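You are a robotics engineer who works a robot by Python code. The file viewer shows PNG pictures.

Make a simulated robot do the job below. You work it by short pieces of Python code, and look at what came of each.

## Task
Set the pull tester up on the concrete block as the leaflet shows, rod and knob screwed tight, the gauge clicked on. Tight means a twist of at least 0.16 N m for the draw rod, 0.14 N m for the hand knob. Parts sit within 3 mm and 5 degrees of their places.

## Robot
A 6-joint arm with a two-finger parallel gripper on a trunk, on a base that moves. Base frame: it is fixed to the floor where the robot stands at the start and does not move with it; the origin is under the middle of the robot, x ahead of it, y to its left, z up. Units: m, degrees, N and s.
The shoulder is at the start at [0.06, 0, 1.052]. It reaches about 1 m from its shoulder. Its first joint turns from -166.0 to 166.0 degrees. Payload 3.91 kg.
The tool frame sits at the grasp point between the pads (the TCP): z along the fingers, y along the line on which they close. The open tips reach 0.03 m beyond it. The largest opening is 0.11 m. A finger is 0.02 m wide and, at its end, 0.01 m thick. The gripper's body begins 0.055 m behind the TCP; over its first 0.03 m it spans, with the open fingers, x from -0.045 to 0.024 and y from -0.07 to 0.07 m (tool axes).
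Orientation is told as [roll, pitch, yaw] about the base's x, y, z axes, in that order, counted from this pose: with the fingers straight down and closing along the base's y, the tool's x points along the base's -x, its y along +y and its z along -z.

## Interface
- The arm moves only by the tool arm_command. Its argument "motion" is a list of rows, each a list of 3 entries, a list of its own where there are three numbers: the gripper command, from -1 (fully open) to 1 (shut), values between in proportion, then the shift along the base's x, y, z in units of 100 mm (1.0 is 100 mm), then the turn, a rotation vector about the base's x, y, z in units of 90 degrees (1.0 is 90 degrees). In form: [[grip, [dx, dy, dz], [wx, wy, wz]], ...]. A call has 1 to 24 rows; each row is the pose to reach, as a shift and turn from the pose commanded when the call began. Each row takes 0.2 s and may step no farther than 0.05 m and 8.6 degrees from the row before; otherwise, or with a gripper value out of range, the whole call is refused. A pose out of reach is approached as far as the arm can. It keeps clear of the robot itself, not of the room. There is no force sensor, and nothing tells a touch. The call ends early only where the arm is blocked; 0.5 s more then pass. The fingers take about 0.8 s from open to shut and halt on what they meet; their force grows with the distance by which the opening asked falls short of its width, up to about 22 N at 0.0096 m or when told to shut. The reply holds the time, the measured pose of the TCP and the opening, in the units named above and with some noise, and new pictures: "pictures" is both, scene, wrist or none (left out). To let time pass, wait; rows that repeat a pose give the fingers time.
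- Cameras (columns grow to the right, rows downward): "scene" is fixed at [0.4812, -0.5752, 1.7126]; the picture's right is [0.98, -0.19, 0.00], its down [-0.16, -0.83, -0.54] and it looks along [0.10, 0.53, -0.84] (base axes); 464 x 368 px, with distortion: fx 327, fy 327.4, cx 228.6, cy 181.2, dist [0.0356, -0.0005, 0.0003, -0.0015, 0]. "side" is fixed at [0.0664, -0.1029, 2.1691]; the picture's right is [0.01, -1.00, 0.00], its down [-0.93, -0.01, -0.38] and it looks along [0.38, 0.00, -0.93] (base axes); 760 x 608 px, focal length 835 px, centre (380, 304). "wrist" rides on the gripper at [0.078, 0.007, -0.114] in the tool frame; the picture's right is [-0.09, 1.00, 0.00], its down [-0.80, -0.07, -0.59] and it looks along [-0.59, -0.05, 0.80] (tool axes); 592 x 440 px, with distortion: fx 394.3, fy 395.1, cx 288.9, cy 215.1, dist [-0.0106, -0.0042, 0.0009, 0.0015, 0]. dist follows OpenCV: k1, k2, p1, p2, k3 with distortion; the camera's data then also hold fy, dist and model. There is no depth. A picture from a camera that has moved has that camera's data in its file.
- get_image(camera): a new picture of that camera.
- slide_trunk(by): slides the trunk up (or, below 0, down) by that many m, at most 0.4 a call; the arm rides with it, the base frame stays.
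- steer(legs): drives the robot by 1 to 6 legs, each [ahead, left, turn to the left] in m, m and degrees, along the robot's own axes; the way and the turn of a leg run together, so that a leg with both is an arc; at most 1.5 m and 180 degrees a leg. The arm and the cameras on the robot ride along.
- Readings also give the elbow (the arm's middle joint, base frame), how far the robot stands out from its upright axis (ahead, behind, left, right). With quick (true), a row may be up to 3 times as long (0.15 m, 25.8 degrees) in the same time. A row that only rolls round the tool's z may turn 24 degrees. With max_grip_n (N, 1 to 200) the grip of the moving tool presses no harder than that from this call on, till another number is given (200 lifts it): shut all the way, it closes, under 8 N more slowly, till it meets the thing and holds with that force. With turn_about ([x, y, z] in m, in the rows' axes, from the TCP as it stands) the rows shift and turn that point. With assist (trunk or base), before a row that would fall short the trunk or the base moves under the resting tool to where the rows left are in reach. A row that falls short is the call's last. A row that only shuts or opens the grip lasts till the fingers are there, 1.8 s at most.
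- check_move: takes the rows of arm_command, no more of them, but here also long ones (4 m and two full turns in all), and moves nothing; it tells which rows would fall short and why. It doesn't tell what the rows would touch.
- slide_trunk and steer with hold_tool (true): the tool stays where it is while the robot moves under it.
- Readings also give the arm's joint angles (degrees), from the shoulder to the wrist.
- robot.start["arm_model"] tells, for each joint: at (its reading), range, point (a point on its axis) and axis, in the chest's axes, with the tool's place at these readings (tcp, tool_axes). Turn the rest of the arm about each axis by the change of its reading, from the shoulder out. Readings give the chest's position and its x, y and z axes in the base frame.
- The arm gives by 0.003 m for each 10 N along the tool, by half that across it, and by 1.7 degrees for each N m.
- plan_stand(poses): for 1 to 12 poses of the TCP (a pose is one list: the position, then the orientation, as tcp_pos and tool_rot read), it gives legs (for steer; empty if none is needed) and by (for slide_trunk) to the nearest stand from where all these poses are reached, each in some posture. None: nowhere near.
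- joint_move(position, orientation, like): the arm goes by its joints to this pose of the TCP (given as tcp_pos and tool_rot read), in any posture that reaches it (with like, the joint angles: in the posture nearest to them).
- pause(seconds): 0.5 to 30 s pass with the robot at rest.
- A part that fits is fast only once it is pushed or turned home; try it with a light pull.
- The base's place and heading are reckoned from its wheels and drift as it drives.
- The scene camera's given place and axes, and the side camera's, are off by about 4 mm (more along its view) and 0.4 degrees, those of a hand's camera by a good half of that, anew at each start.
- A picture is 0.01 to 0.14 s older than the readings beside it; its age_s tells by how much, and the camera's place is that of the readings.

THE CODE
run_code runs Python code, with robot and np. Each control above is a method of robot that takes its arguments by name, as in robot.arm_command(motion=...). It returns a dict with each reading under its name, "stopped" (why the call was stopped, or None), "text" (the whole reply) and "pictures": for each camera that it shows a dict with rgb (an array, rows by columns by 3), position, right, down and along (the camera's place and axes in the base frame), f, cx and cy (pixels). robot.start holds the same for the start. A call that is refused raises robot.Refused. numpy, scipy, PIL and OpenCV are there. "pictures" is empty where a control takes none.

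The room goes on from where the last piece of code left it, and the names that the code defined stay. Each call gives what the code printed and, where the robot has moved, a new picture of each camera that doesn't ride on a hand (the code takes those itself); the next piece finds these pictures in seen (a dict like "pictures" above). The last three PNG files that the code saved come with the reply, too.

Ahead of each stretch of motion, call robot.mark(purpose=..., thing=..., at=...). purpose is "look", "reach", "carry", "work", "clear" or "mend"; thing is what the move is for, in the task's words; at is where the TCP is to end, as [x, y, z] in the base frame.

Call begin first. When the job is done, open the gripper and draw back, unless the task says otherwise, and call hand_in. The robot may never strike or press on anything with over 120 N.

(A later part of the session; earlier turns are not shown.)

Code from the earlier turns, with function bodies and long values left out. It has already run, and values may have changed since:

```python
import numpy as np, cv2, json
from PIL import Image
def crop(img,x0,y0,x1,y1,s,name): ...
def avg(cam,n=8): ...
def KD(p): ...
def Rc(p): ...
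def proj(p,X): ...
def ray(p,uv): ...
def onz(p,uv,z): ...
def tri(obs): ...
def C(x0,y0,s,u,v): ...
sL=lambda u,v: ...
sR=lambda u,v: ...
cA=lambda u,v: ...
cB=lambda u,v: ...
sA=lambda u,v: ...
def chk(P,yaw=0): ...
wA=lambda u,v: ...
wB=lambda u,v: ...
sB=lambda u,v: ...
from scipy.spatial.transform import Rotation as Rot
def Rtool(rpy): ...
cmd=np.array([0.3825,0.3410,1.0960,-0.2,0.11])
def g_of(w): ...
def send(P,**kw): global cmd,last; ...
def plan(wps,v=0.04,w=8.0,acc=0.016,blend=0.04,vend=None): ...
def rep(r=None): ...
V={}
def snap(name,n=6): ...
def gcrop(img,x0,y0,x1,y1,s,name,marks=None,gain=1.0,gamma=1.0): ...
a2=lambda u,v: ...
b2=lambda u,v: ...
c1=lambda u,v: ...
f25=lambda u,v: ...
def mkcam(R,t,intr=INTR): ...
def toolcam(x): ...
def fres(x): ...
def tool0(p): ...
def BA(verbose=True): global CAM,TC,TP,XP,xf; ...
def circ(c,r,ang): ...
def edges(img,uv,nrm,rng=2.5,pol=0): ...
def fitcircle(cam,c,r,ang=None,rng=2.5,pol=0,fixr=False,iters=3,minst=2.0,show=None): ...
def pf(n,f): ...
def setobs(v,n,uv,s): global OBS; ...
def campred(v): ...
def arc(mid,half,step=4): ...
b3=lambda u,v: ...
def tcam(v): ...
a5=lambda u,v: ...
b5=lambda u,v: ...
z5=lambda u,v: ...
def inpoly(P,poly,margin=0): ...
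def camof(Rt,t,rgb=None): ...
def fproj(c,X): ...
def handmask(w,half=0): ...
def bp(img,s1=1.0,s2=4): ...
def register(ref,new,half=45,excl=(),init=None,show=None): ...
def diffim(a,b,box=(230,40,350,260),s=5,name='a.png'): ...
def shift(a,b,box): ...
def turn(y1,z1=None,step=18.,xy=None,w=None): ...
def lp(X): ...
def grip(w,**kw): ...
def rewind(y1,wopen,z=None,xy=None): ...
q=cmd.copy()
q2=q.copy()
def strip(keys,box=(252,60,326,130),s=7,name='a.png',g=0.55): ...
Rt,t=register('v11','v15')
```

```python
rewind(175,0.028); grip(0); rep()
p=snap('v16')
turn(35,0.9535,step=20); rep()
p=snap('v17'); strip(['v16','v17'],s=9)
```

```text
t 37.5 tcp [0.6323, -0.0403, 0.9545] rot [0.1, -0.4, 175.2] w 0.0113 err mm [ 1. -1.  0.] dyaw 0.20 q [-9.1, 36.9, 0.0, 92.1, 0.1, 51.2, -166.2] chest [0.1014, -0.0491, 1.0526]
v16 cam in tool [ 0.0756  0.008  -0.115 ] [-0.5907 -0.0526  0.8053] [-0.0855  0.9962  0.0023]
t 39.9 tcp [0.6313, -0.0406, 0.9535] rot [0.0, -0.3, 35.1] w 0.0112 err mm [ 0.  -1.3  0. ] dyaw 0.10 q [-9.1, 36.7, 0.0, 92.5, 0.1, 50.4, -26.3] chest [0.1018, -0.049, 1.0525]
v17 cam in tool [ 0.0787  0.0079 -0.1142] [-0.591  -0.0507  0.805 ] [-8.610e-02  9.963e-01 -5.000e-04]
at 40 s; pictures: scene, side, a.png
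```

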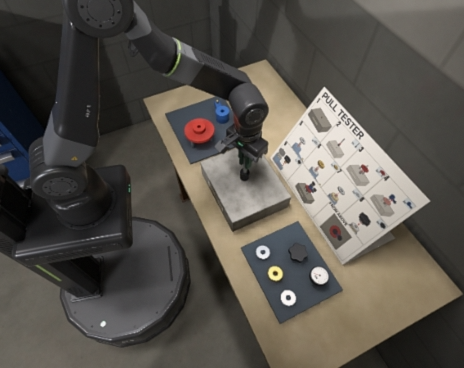

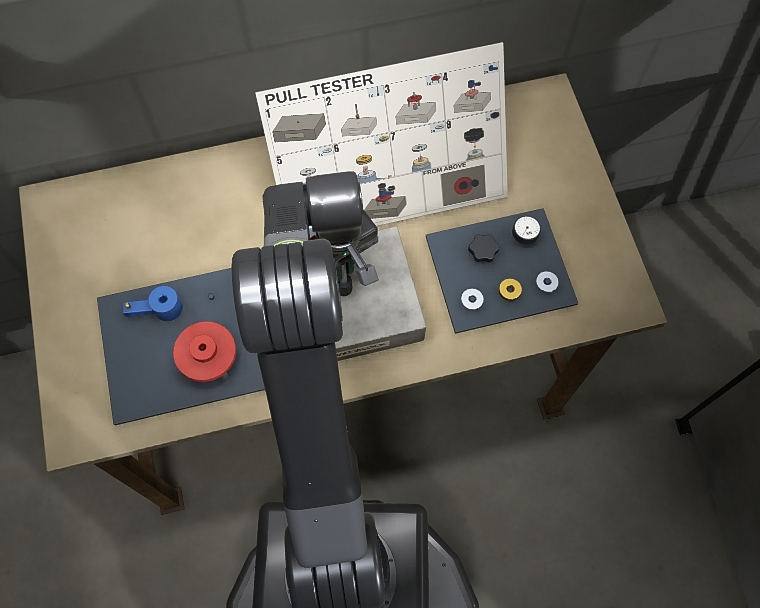

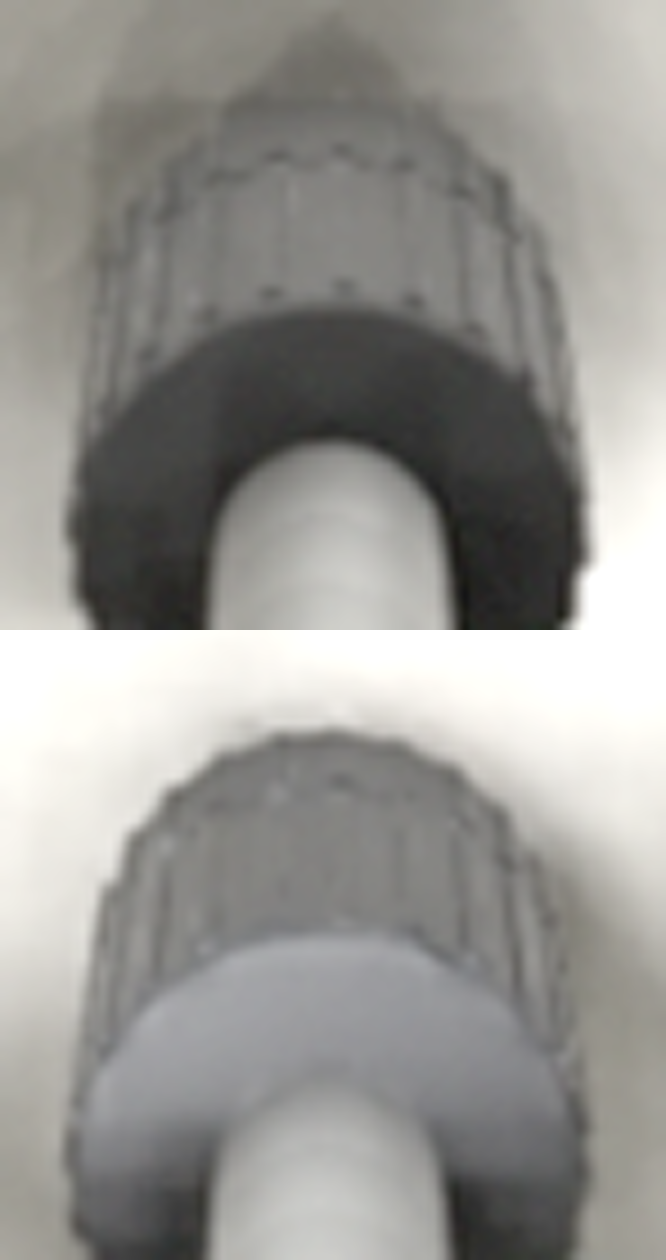

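```python
turn(-62,0.9530,step=20); rep()
p=snap('v18'); strip(['v16','v18'],s=9)
```

```text
t 41.5 tcp [0.6314, -0.0403, 0.953] rot [0.0, -0.3, -61.8] w 0.0112 err mm [ 0.1 -1.   0. ] dyaw 0.20 q [-9.3, 36.8, 0.0, 92.5, -0.4, 50.5, 71.2] chest [0.1017, -0.049, 1.0526]
v18 cam in tool [ 0.0775  0.0065 -0.1151] [-0.5928 -0.0541  0.8035] [-0.0881  0.9961  0.002 ]
at 41 s; pictures: scene, side, a.png
```

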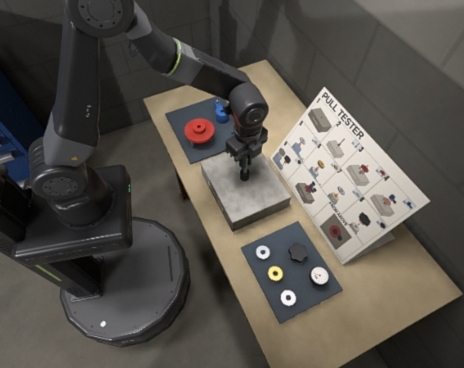

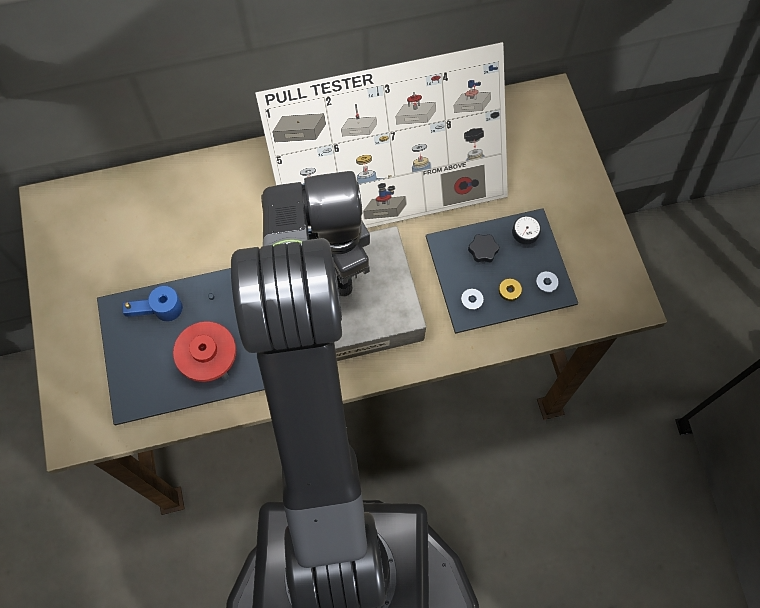

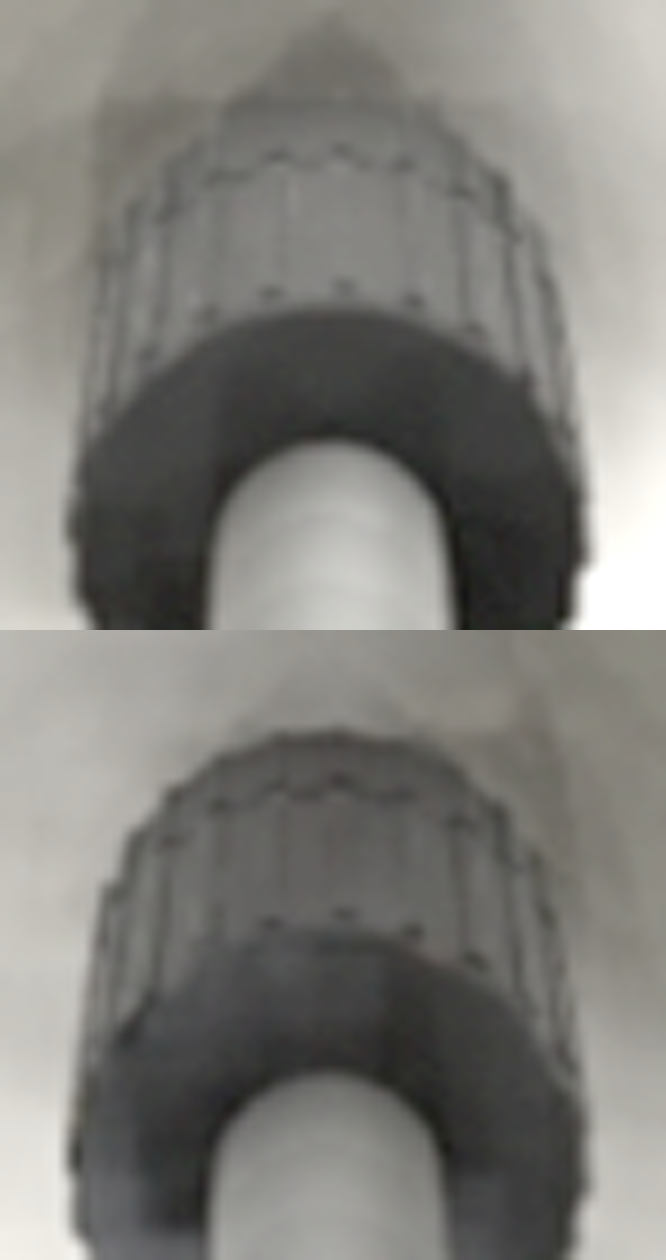

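```python
turn(-160,0.9524,step=20); rep()
p=snap('v19'); strip(['v16','v19'],s=9); Rt,t=register('v11','v19')
```

```text
t 42.9 tcp [0.6323, -0.0403, 0.9536] rot [0.1, -0.2, -160.0] w 0.0112 err mm [ 1.  -1.   1.2] dyaw 0.00 q [-9.1, 37.0, 0.0, 92.2, -0.1, 50.9, 169.1] chest [0.1017, -0.049, 1.0526]
v19 cam in tool [ 0.0768  0.0079 -0.1125] [-0.5934 -0.0536  0.8032] [-0.0871  0.9962  0.002 ]
v19 reg d [0.01 1.68 0.19] [-0.13 -0.01  0.17] pose [ 0.6319 -0.0392  0.953 ] [   0.2    -0.23 -159.85] tool-cmd [0.6 0.1 0.6] n 58692 med 0.047
at 43 s; pictures: scene, side, a.png
```

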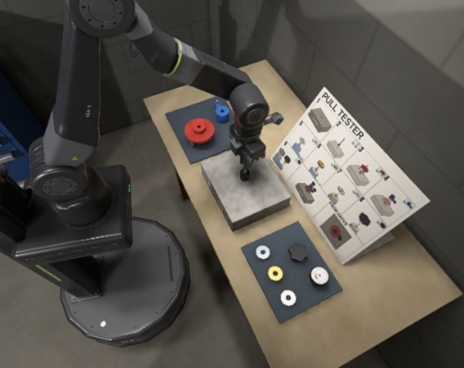

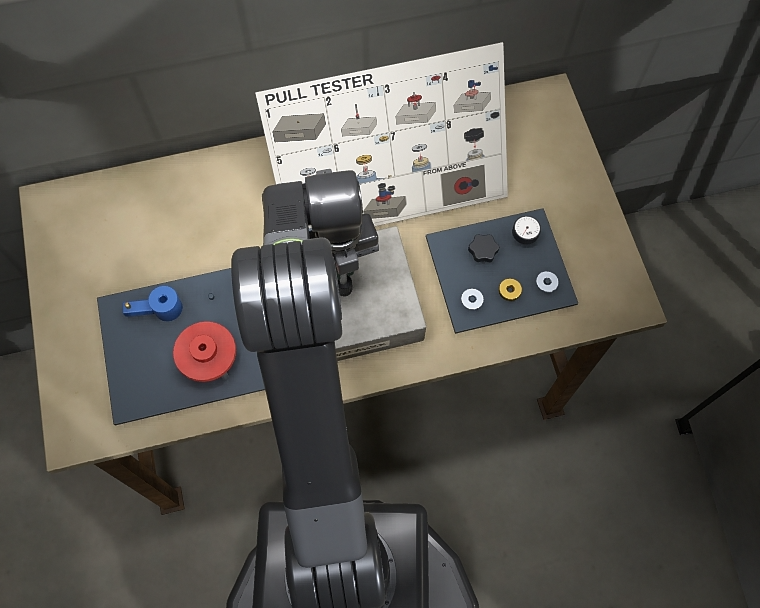

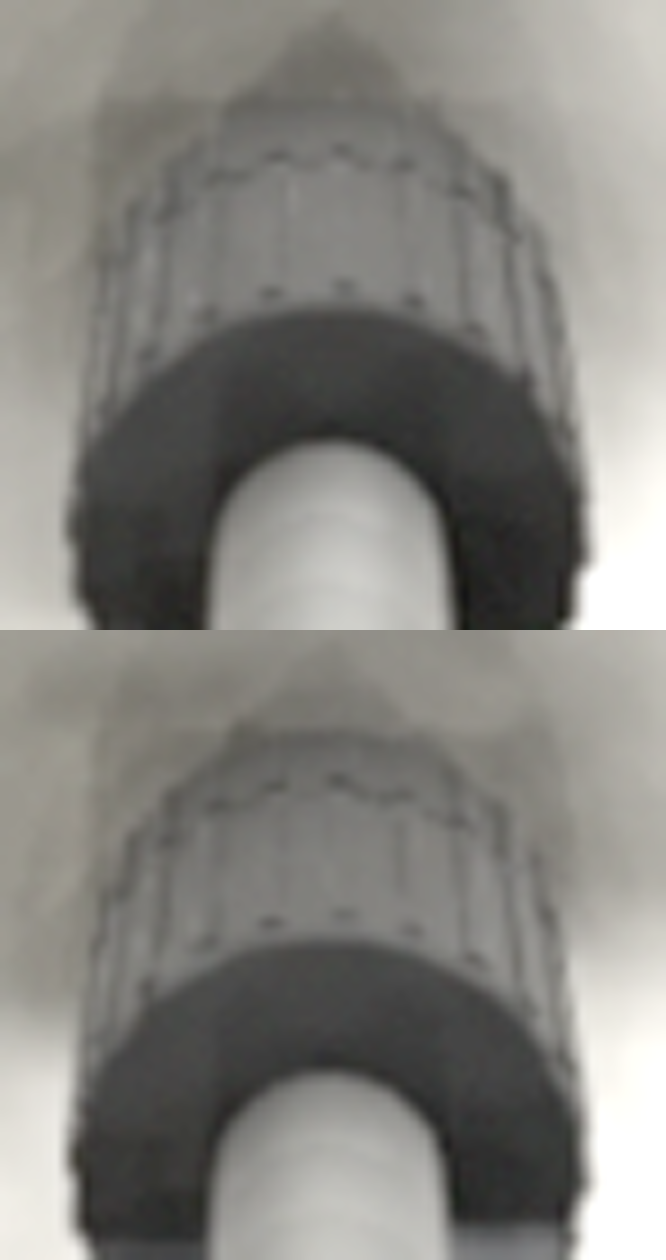

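```python
rewind(175,0.028); grip(0); rep()
p=snap('v20')
turn(40,0.9514,step=20); rep()
p=snap('v21'); strip(['v20','v21'],s=9)
```

```text
t 48.5 tcp [0.632, -0.0404, 0.9538] rot [0.2, -0.1, 175.2] w 0.0117 err mm [ 0.7 -1.1  1.4] dyaw 0.20 q [-9.1, 37.0, 0.0, 92.3, -0.1, 50.7, -166.1] chest [0.1014, -0.0489, 1.0526]
v20 cam in tool [ 0.0759  0.0071 -0.1134] [-0.5934 -0.0536  0.8031] [-0.0866  0.9962  0.0024]
t 50.4 tcp [0.6322, -0.0403, 0.9532] rot [-0.1, 0.0, 40.3] w 0.0117 err mm [ 0.9 -1.   1.8] dyaw 0.30 q [-9.1, 37.0, 0.0, 92.4, 0.0, 50.5, -31.3] chest [0.1013, -0.0496, 1.0519]
v21 cam in tool [ 0.0789  0.0059 -0.1128] [-0.5938 -0.049   0.8032] [-0.0869  0.9962 -0.0034]
at 50 s; pictures: scene, side, a.png
```

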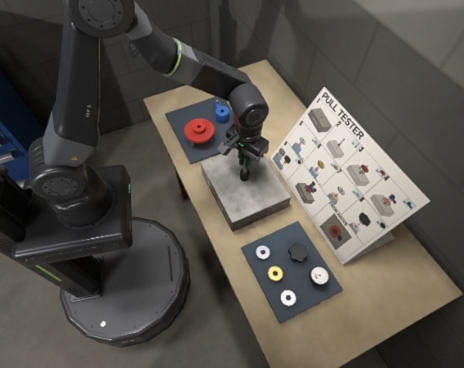

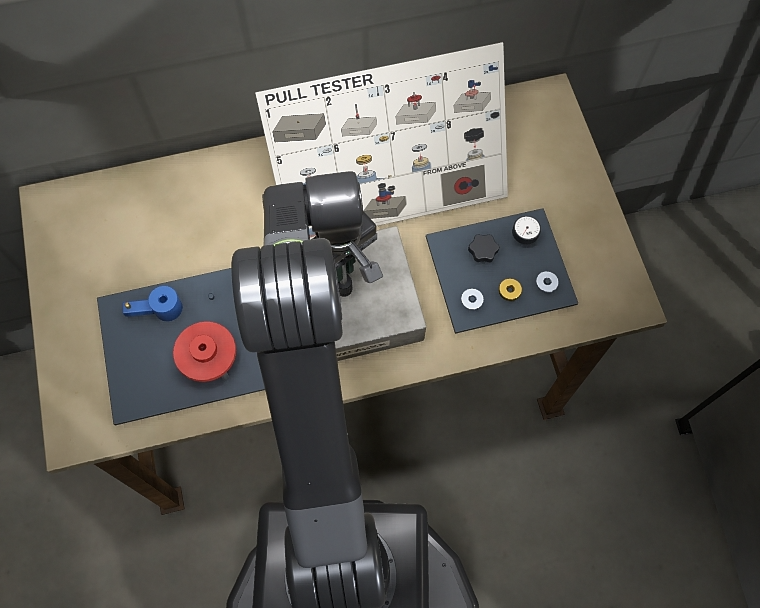

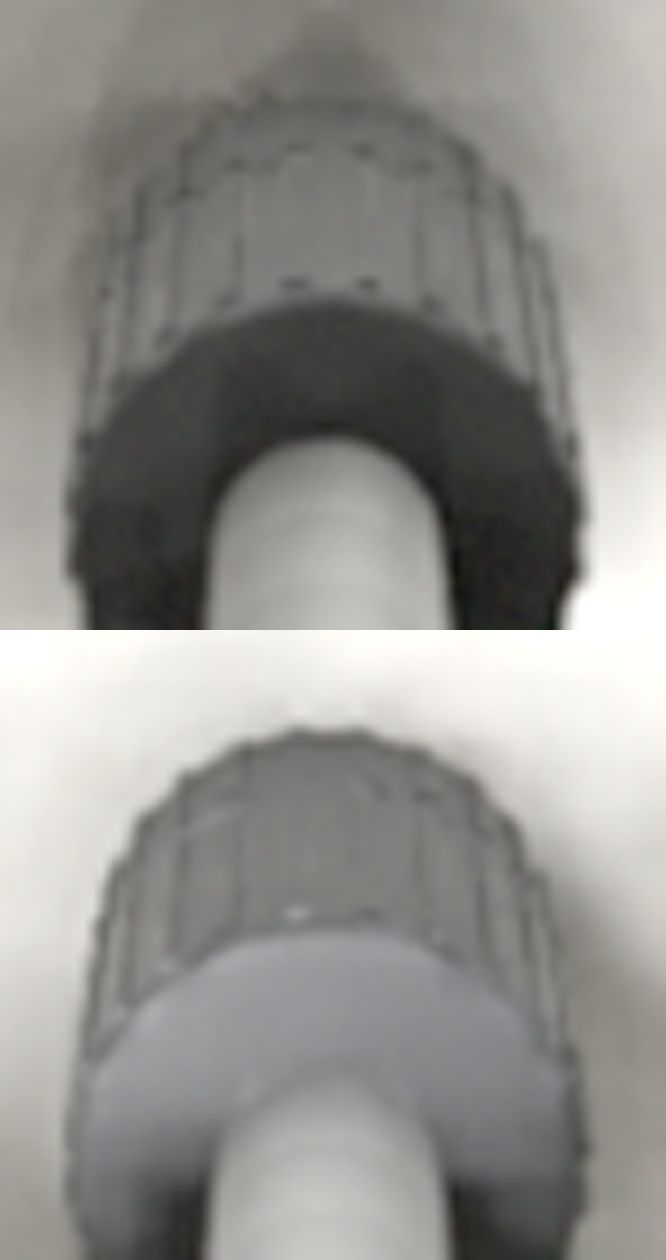

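```python
turn(-60,0.9509,step=20); rep()
p=snap('v22'); strip(['v20','v22'],s=9)
```

```text
t 51.9 tcp [0.6321, -0.04, 0.9526] rot [-0.1, -0.1, -60.0] w 0.0117 err mm [ 0.8 -0.7  1.7] dyaw 0.00 q [-9.1, 37.1, 0.0, 92.4, -0.2, 50.4, 69.2] chest [0.1012, -0.0497, 1.0519]
v22 cam in tool [ 0.0764  0.0064 -0.1128] [-0.5921 -0.0492  0.8043] [-0.0863  0.9963 -0.0026]
at 52 s; pictures: scene, side, a.png
```

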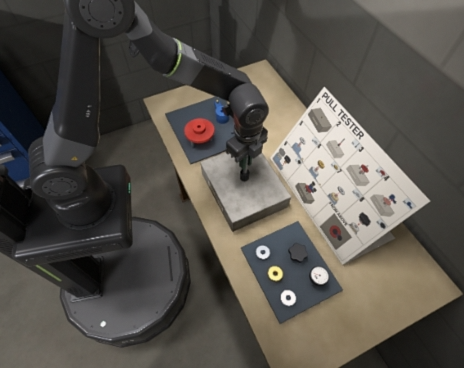

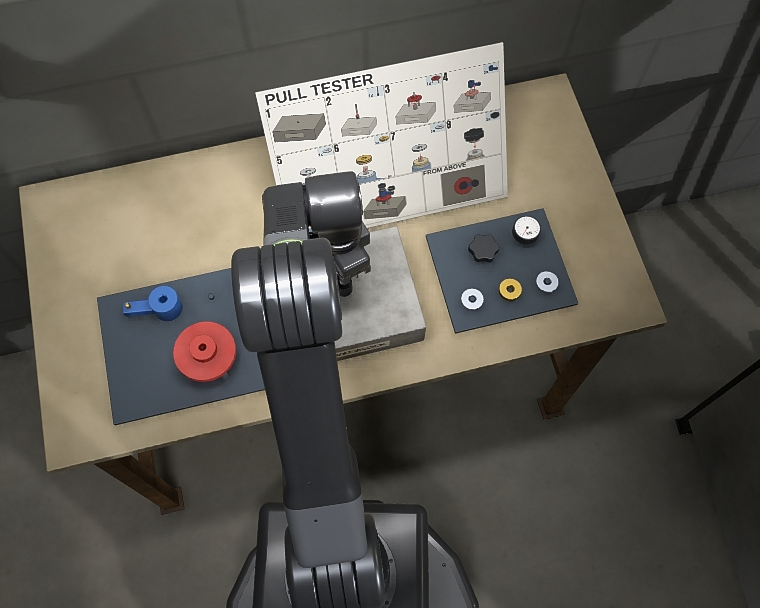

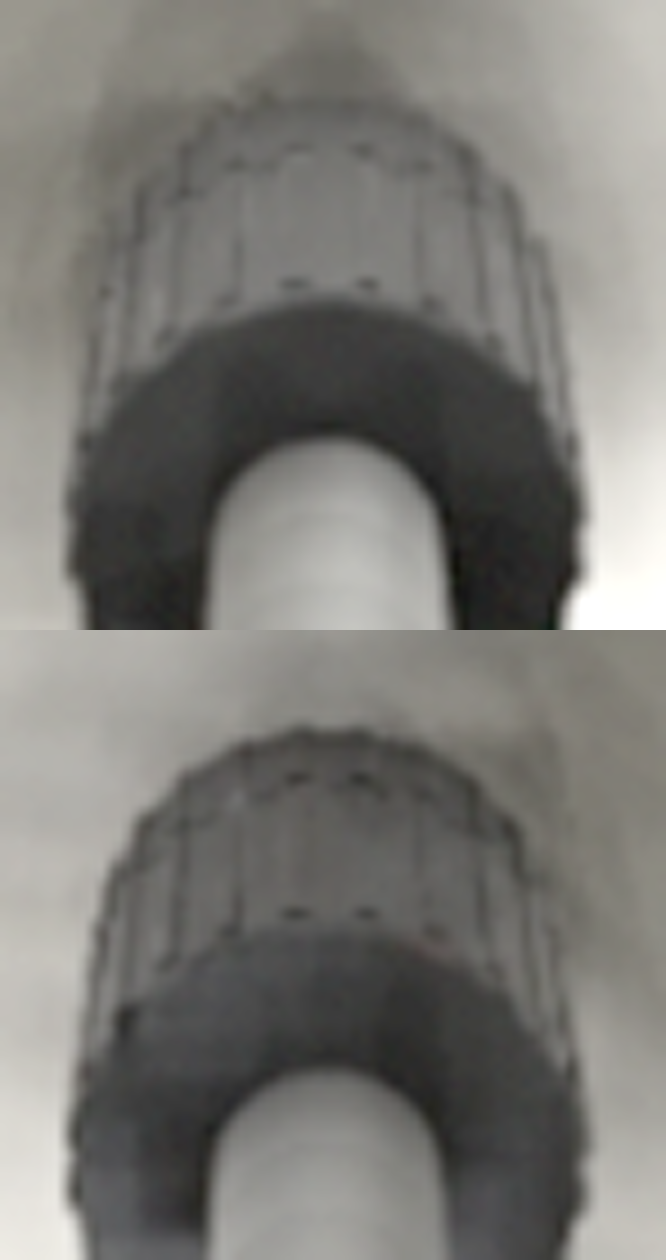

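```python
turn(-160,0.9504,step=20); rep()
p=snap('v23'); strip(['v20','v23'],s=9); Rt,t=register('v11','v23');Rt,t=register('v12','v20');Rt,t=register('v12','v16')
```

```text
t 53.2 tcp [0.6319, -0.04, 0.9521] rot [0.1, -0.1, -159.9] w 0.0117 err mm [ 0.6 -0.7  1.7] dyaw 0.10 q [-9.1, 37.2, 0.0, 92.3, -0.1, 50.5, 169.0] chest [0.1011, -0.0496, 1.052]
v23 cam in tool [ 0.0775  0.0082 -0.1141] [-0.5925 -0.0531  0.8038] [-0.0875  0.9961  0.0014]
v23 reg d [-0.39  1.34 -0.46] [-0.12 -0.02  0.14] pose [ 0.6315 -0.0392  0.9517] [ 2.2000e-01 -9.0000e-02 -1.5979e+02] tool-cmd [0.2 0.1 1.3] n 58658 med 0.047
v20 reg d [ 0.79  0.6  -0.37] [-0.07  0.1   0.19] pose [ 0.6318 -0.0397  0.9531] [  0.24  -0.2  175.38] tool-cmd [ 0.5 -0.4  0.7] n 56797 med 0.045
v16 reg d [ 0.73  0.87 -0.49] [-0.04  0.13  0.19] pose [ 0.632  -0.0399  0.9544] [ 1.3000e-01 -4.3000e-01  1.7541e+02] tool-cmd [ 0.7 -0.6 -0.1] n 56854 med 0.043
at 53 s; pictures: scene, side, a.png
```

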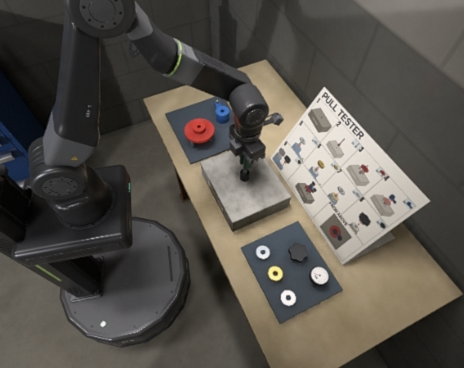

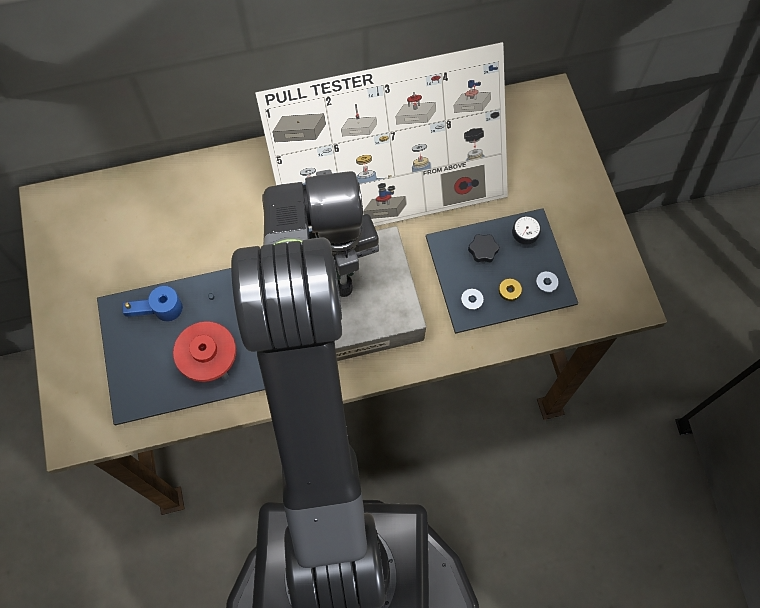

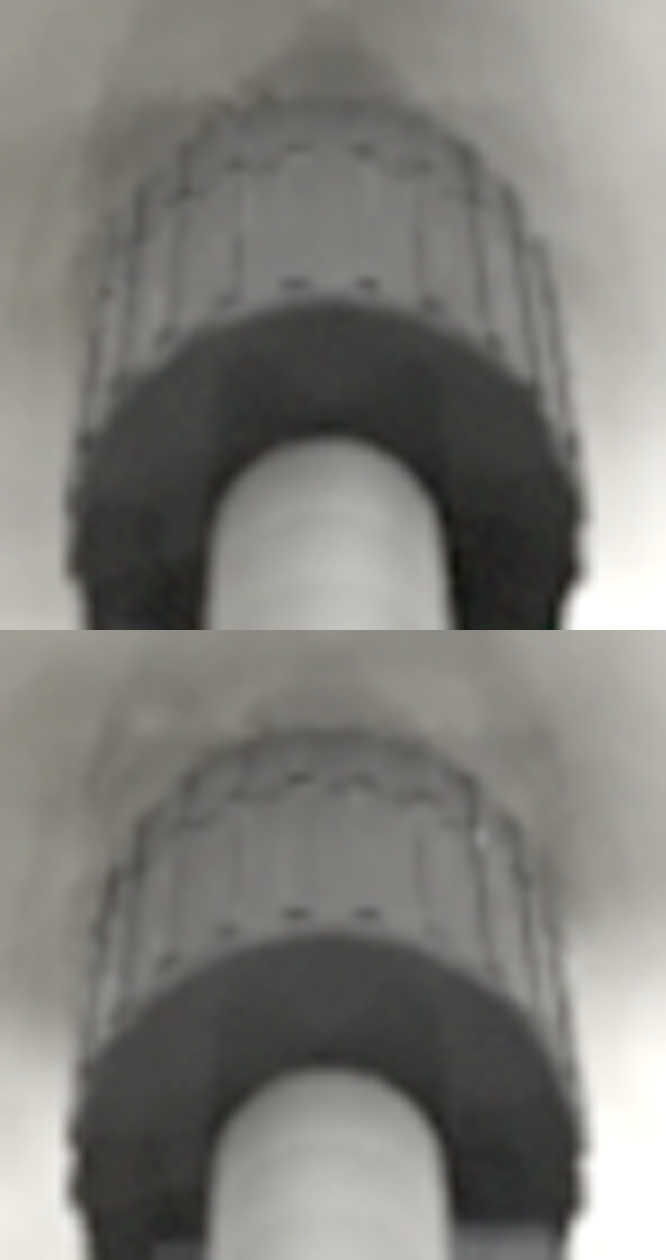

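```python
rewind(175,0.028); grip(0); rep()
p=snap('v24')
turn(8,0.9496,step=21); rep()
p=snap('v25'); strip(['v24','v25'],s=9)
```

```text
t 58.5 tcp [0.6329, -0.041, 0.9492] rot [-0.1, -0.1, 175.0] w 0.0116 err mm [ 1.6 -1.7 -1.2] dyaw 0.00 q [-9.0, 37.4, 0.0, 92.4, 0.1, 50.2, -166.1] chest [0.1014, -0.0494, 1.0519]
v24 cam in tool [ 0.0756  0.0069 -0.1144] [-0.5917 -0.0496  0.8047] [-0.086   0.9963 -0.0018]
t 60.6 tcp [0.6327, -0.041, 0.9496] rot [0.0, 0.4, 8.2] w 0.0117 err mm [ 1.4 -1.7  0. ] dyaw 0.20 q [-9.0, 37.4, 0.0, 92.3, 0.0, 50.5, 0.8] chest [0.1014, -0.0492, 1.0519]
v25 cam in tool [ 0.0788  0.0077 -0.1134] [-0.5936 -0.0502  0.8032] [-0.0875  0.9961 -0.0024]
at 61 s; pictures: scene, side, a.png
```

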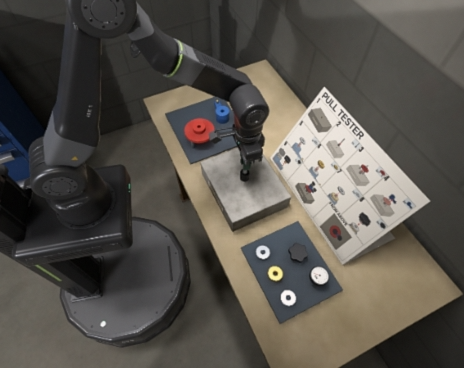

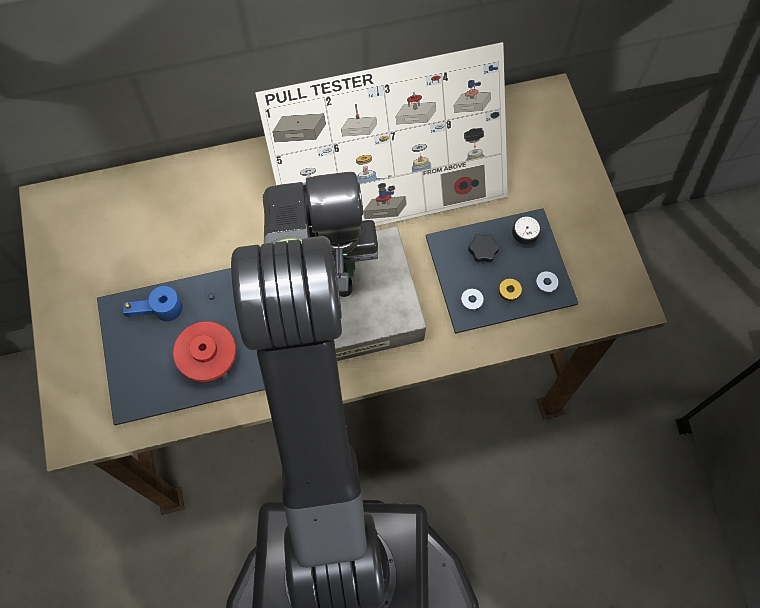

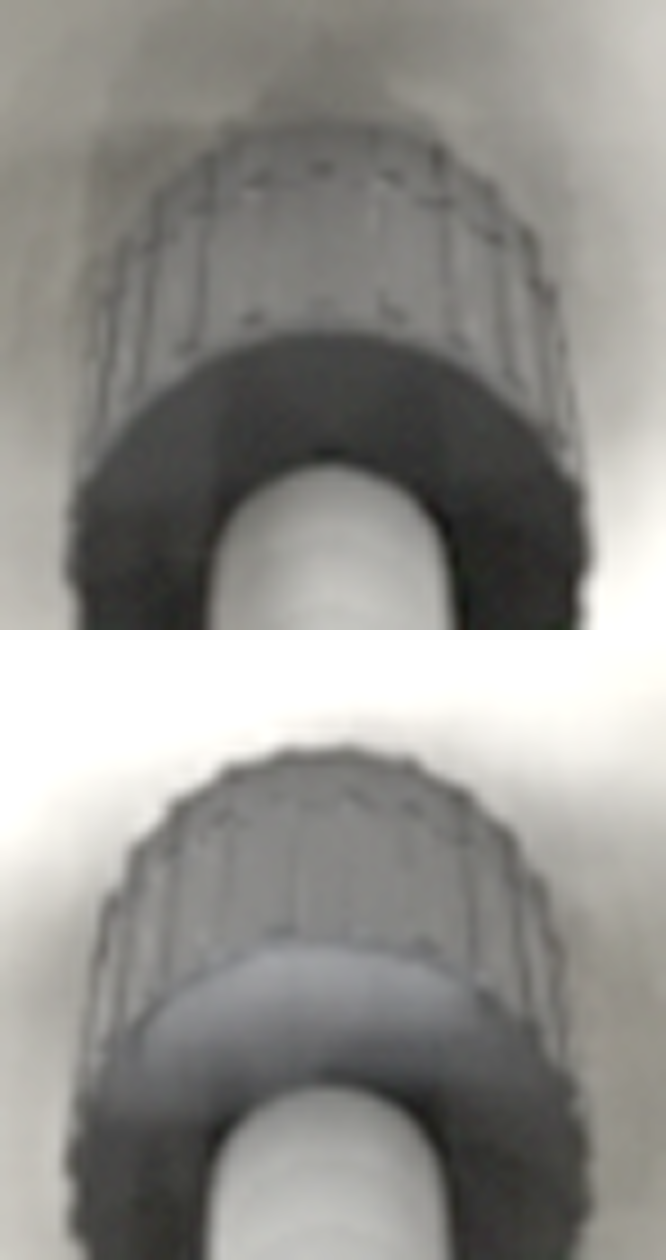

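```python
TP['v25']=tool0(V['v25'])
def relyaw(a,b):
    Ra,ta=TP[a]; Rb,tb=register(a,b,half=50,init=(Rot.from_euler('z',V[b]['cmd'][3]-V[a]['cmd'][3],degrees=True).as_matrix()@Ra,ta+V[b]['cmd'][:3]-V[a]['cmd'][:3]))
    d=Rot.from_matrix(Rb@Ra.T).as_rotvec(degrees=True); print('   rot',np.round(d,3),'minus cmd',round(d[2]-(V[b]['cmd'][3]-V[a]['cmd'][3]),3),'shift',np.round((tb-ta)*1000,2))
snap('v25b'); relyaw('v25','v25b')
turn(-14,step=6); rep()
snap('v26',1); snap('v26b'); relyaw('v25','v26'); relyaw('v25','v26b')
strip(['v25','v26b'],s=9)
```

```text
v25b cam in tool [ 0.0788  0.0077 -0.1134] [-0.5936 -0.0502  0.8032] [-0.0875  0.9961 -0.0024]
v25b reg d [-0. -0. -0.] [ 0. -0.  0.] pose [ 0.6322 -0.0405  0.9493] [0.11 0.39 8.17] tool-cmd [ 0.9 -1.2 -0.3] n 63543 med 0.018
   rot [ 0.001 -0.002  0.001] minus cmd 0.001 shift [-0. -0. -0.]
t 61.7 tcp [0.6339, -0.0415, 0.9502] rot [0.0, 0.0, -13.9] w 0.0117 err mm [ 2.6 -2.2  0.6] dyaw 0.10 q [-9.1, 37.5, 0.0, 92.2, 0.0, 50.4, 22.8] chest [0.1013, -0.0497, 1.0519]
v26 cam in tool [ 0.0787  0.0064 -0.1137] [-0.5907 -0.0522  0.8052] [-0.0858  0.9963  0.0017]
v26b cam in tool [ 0.0787  0.0064 -0.1137] [-0.5907 -0.0522  0.8052] [-0.0858  0.9963  0.0017]
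v26 reg d [ 1.13 -0.64  0.22] [-0.01 -0.12  0.04] pose [ 0.6334 -0.0412  0.9495] [  0.13   0.27 -13.79] tool-cmd [ 2.1 -1.9 -0.1] n 42867 med 0.066
   rot [ 1.6000e-02 -1.1700e-01 -2.1957e+01] minus cmd 0.043 shift [ 1.13 -0.64  0.22]
v26b reg d [ 1.13 -0.64  0.2 ] [-0.01 -0.12  0.05] pose [ 0.6334 -0.0412  0.9495] [  0.13   0.27 -13.78] tool-cmd [ 2.1 -1.9 -0.1] n 42866 med 0.061
   rot [ 1.6000e-02 -1.2400e-01 -2.1951e+01] minus cmd 0.049 shift [ 1.13 -0.64  0.2 ]
at 62 s; pictures: scene, side, a.png
```

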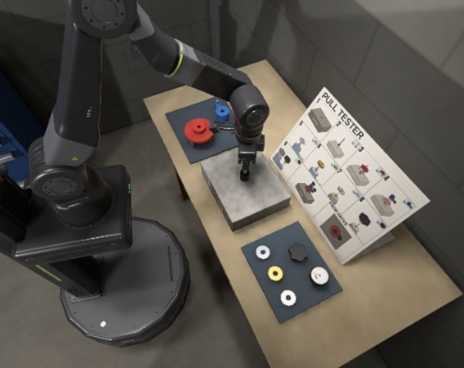

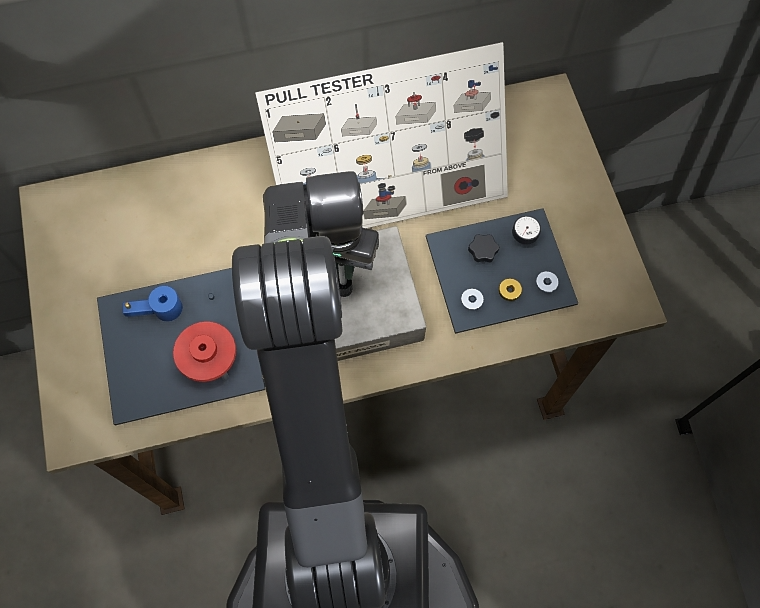

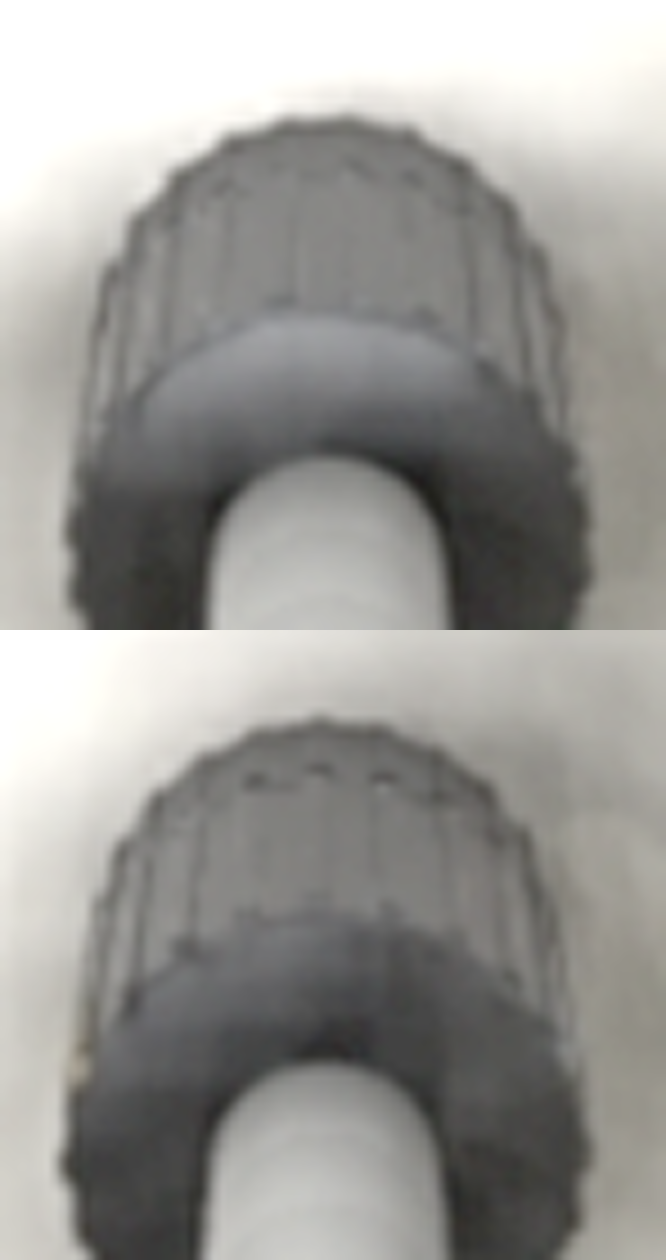

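```python
robot.mark(purpose='clear',thing='draw rod',at=[0.6312,-0.0405,0.950])
grip(0.04); rep()
snap('v27'); relyaw('v26b','v27'); strip(['v26b','v27'],s=9)
```

```text
t 62.4 tcp [0.6317, -0.0399, 0.9481] rot [0.0, 0.1, -13.9] w 0.0394 err mm [ 0.4 -0.6 -1.5] dyaw 0.10 q [-9.1, 37.5, 0.0, 92.3, 0.0, 50.3, 22.9] chest [0.1014, -0.0494, 1.0519]
v27 cam in tool [ 0.0769  0.0064 -0.1148] [-0.59   -0.0524  0.8058] [-0.0866  0.9963  0.0014]
v27 reg d [-0.85  0.95 -0.85] [-0.01  0.13 -0.13] pose [ 0.6325 -0.0402  0.9486] [  0.09   0.39 -13.91] tool-cmd [ 1.2 -0.9 -1. ] n 56399 med 0.036
   rot [-0.011  0.129 -0.129] minus cmd -0.129 shift [-0.85  0.95 -0.85]
at 62 s; pictures: scene, side, a.png
```

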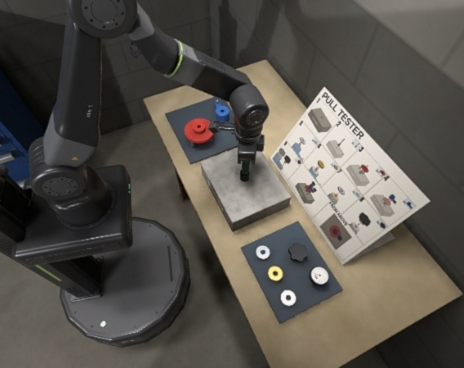

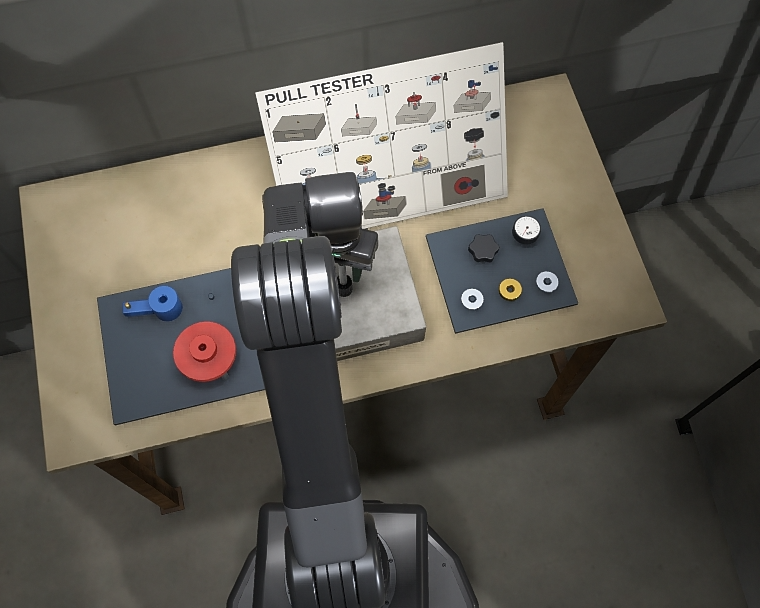

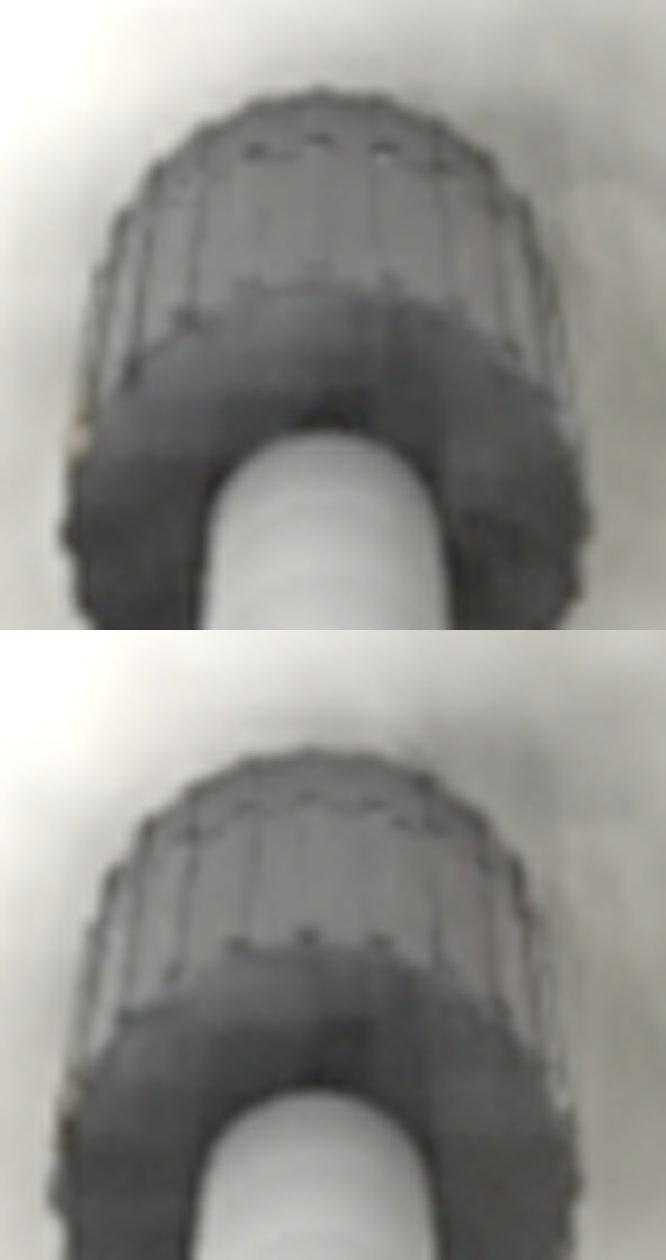

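```python
robot.mark(purpose='work',thing='draw rod',at=[0.6312,-0.0405,0.957])
grip(0,max_grip_n=11); rep()
snap('v28',3); relyaw('v27','v28')
q=cmd.copy(); P=[]
for dz in (0.002,0.004,0.006,0.008): e=q.copy(); e[2]+=dz; P.append(e)
send(P); rep()
snap('v29',1); snap('v29b',4); relyaw('v28','v29'); relyaw('v28','v29b')
print(shift('v28','v29b',(280,190,298,204)))
diffim('v28','v29b')
```

```text
t 64.2 tcp [0.6317, -0.04, 0.9493] rot [0.0, 0.0, -13.9] w 0.0117 err mm [ 0.4 -0.7 -0.3] dyaw 0.10 q [-9.1, 37.4, 0.0, 92.4, 0.0, 50.3, 22.9] chest [0.1014, -0.0496, 1.0519]
v28 cam in tool [ 0.0772  0.0059 -0.1133] [-0.5901 -0.0532  0.8055] [-0.0881  0.996   0.0013]
v28 reg d [ 0.11 -0.74  0.43] [ 0.01 -0.08  0.01] pose [ 0.6326 -0.041   0.9491] [  0.11   0.31 -13.9 ] tool-cmd [ 1.3 -1.7 -0.5] n 56145 med 0.033
   rot [ 0.005 -0.083  0.007] minus cmd 0.007 shift [ 0.11 -0.74  0.43]
t 65.3 tcp [0.6311, -0.0401, 0.9553] rot [0.0, 0.1, -13.9] w 0.0118 err mm [-0.2 -0.8 -2.3] dyaw 0.10 q [-9.1, 36.7, 0.0, 92.3, 0.1, 51.0, 22.9] chest [0.1026, -0.0505, 1.0522]
v29 cam in tool [ 0.0772  0.0062 -0.1126] [-0.5905 -0.052   0.8054] [-0.0864  0.9963  0.001 ]
v29b cam in tool [ 0.0772  0.0062 -0.1126] [-0.5905 -0.052   0.8054] [-0.0864  0.9963  0.001 ]
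v29 reg d [-0.47  0.19 -2.63] [-0.01  0.11 -0.01] pose [ 0.6322 -0.0408  0.9544] [  0.07   0.42 -13.92] tool-cmd [ 0.9 -1.5 -3.2] n 63581 med 0.05
   rot [-0.011  0.111 -0.015] minus cmd -0.015 shift [-0.47  0.19  5.37]
v29b reg d [-0.48  0.19 -2.64] [-0.01  0.11 -0.01] pose [ 0.6322 -0.0408  0.9544] [  0.07   0.41 -13.92] tool-cmd [ 0.9 -1.5 -3.2] n 63585 med 0.044
   rot [-0.011  0.11  -0.014] minus cmd -0.014 shift [-0.48  0.19  5.36]
[ 0.26 -7.46]
at 65 s; pictures: scene, side, a.png
```

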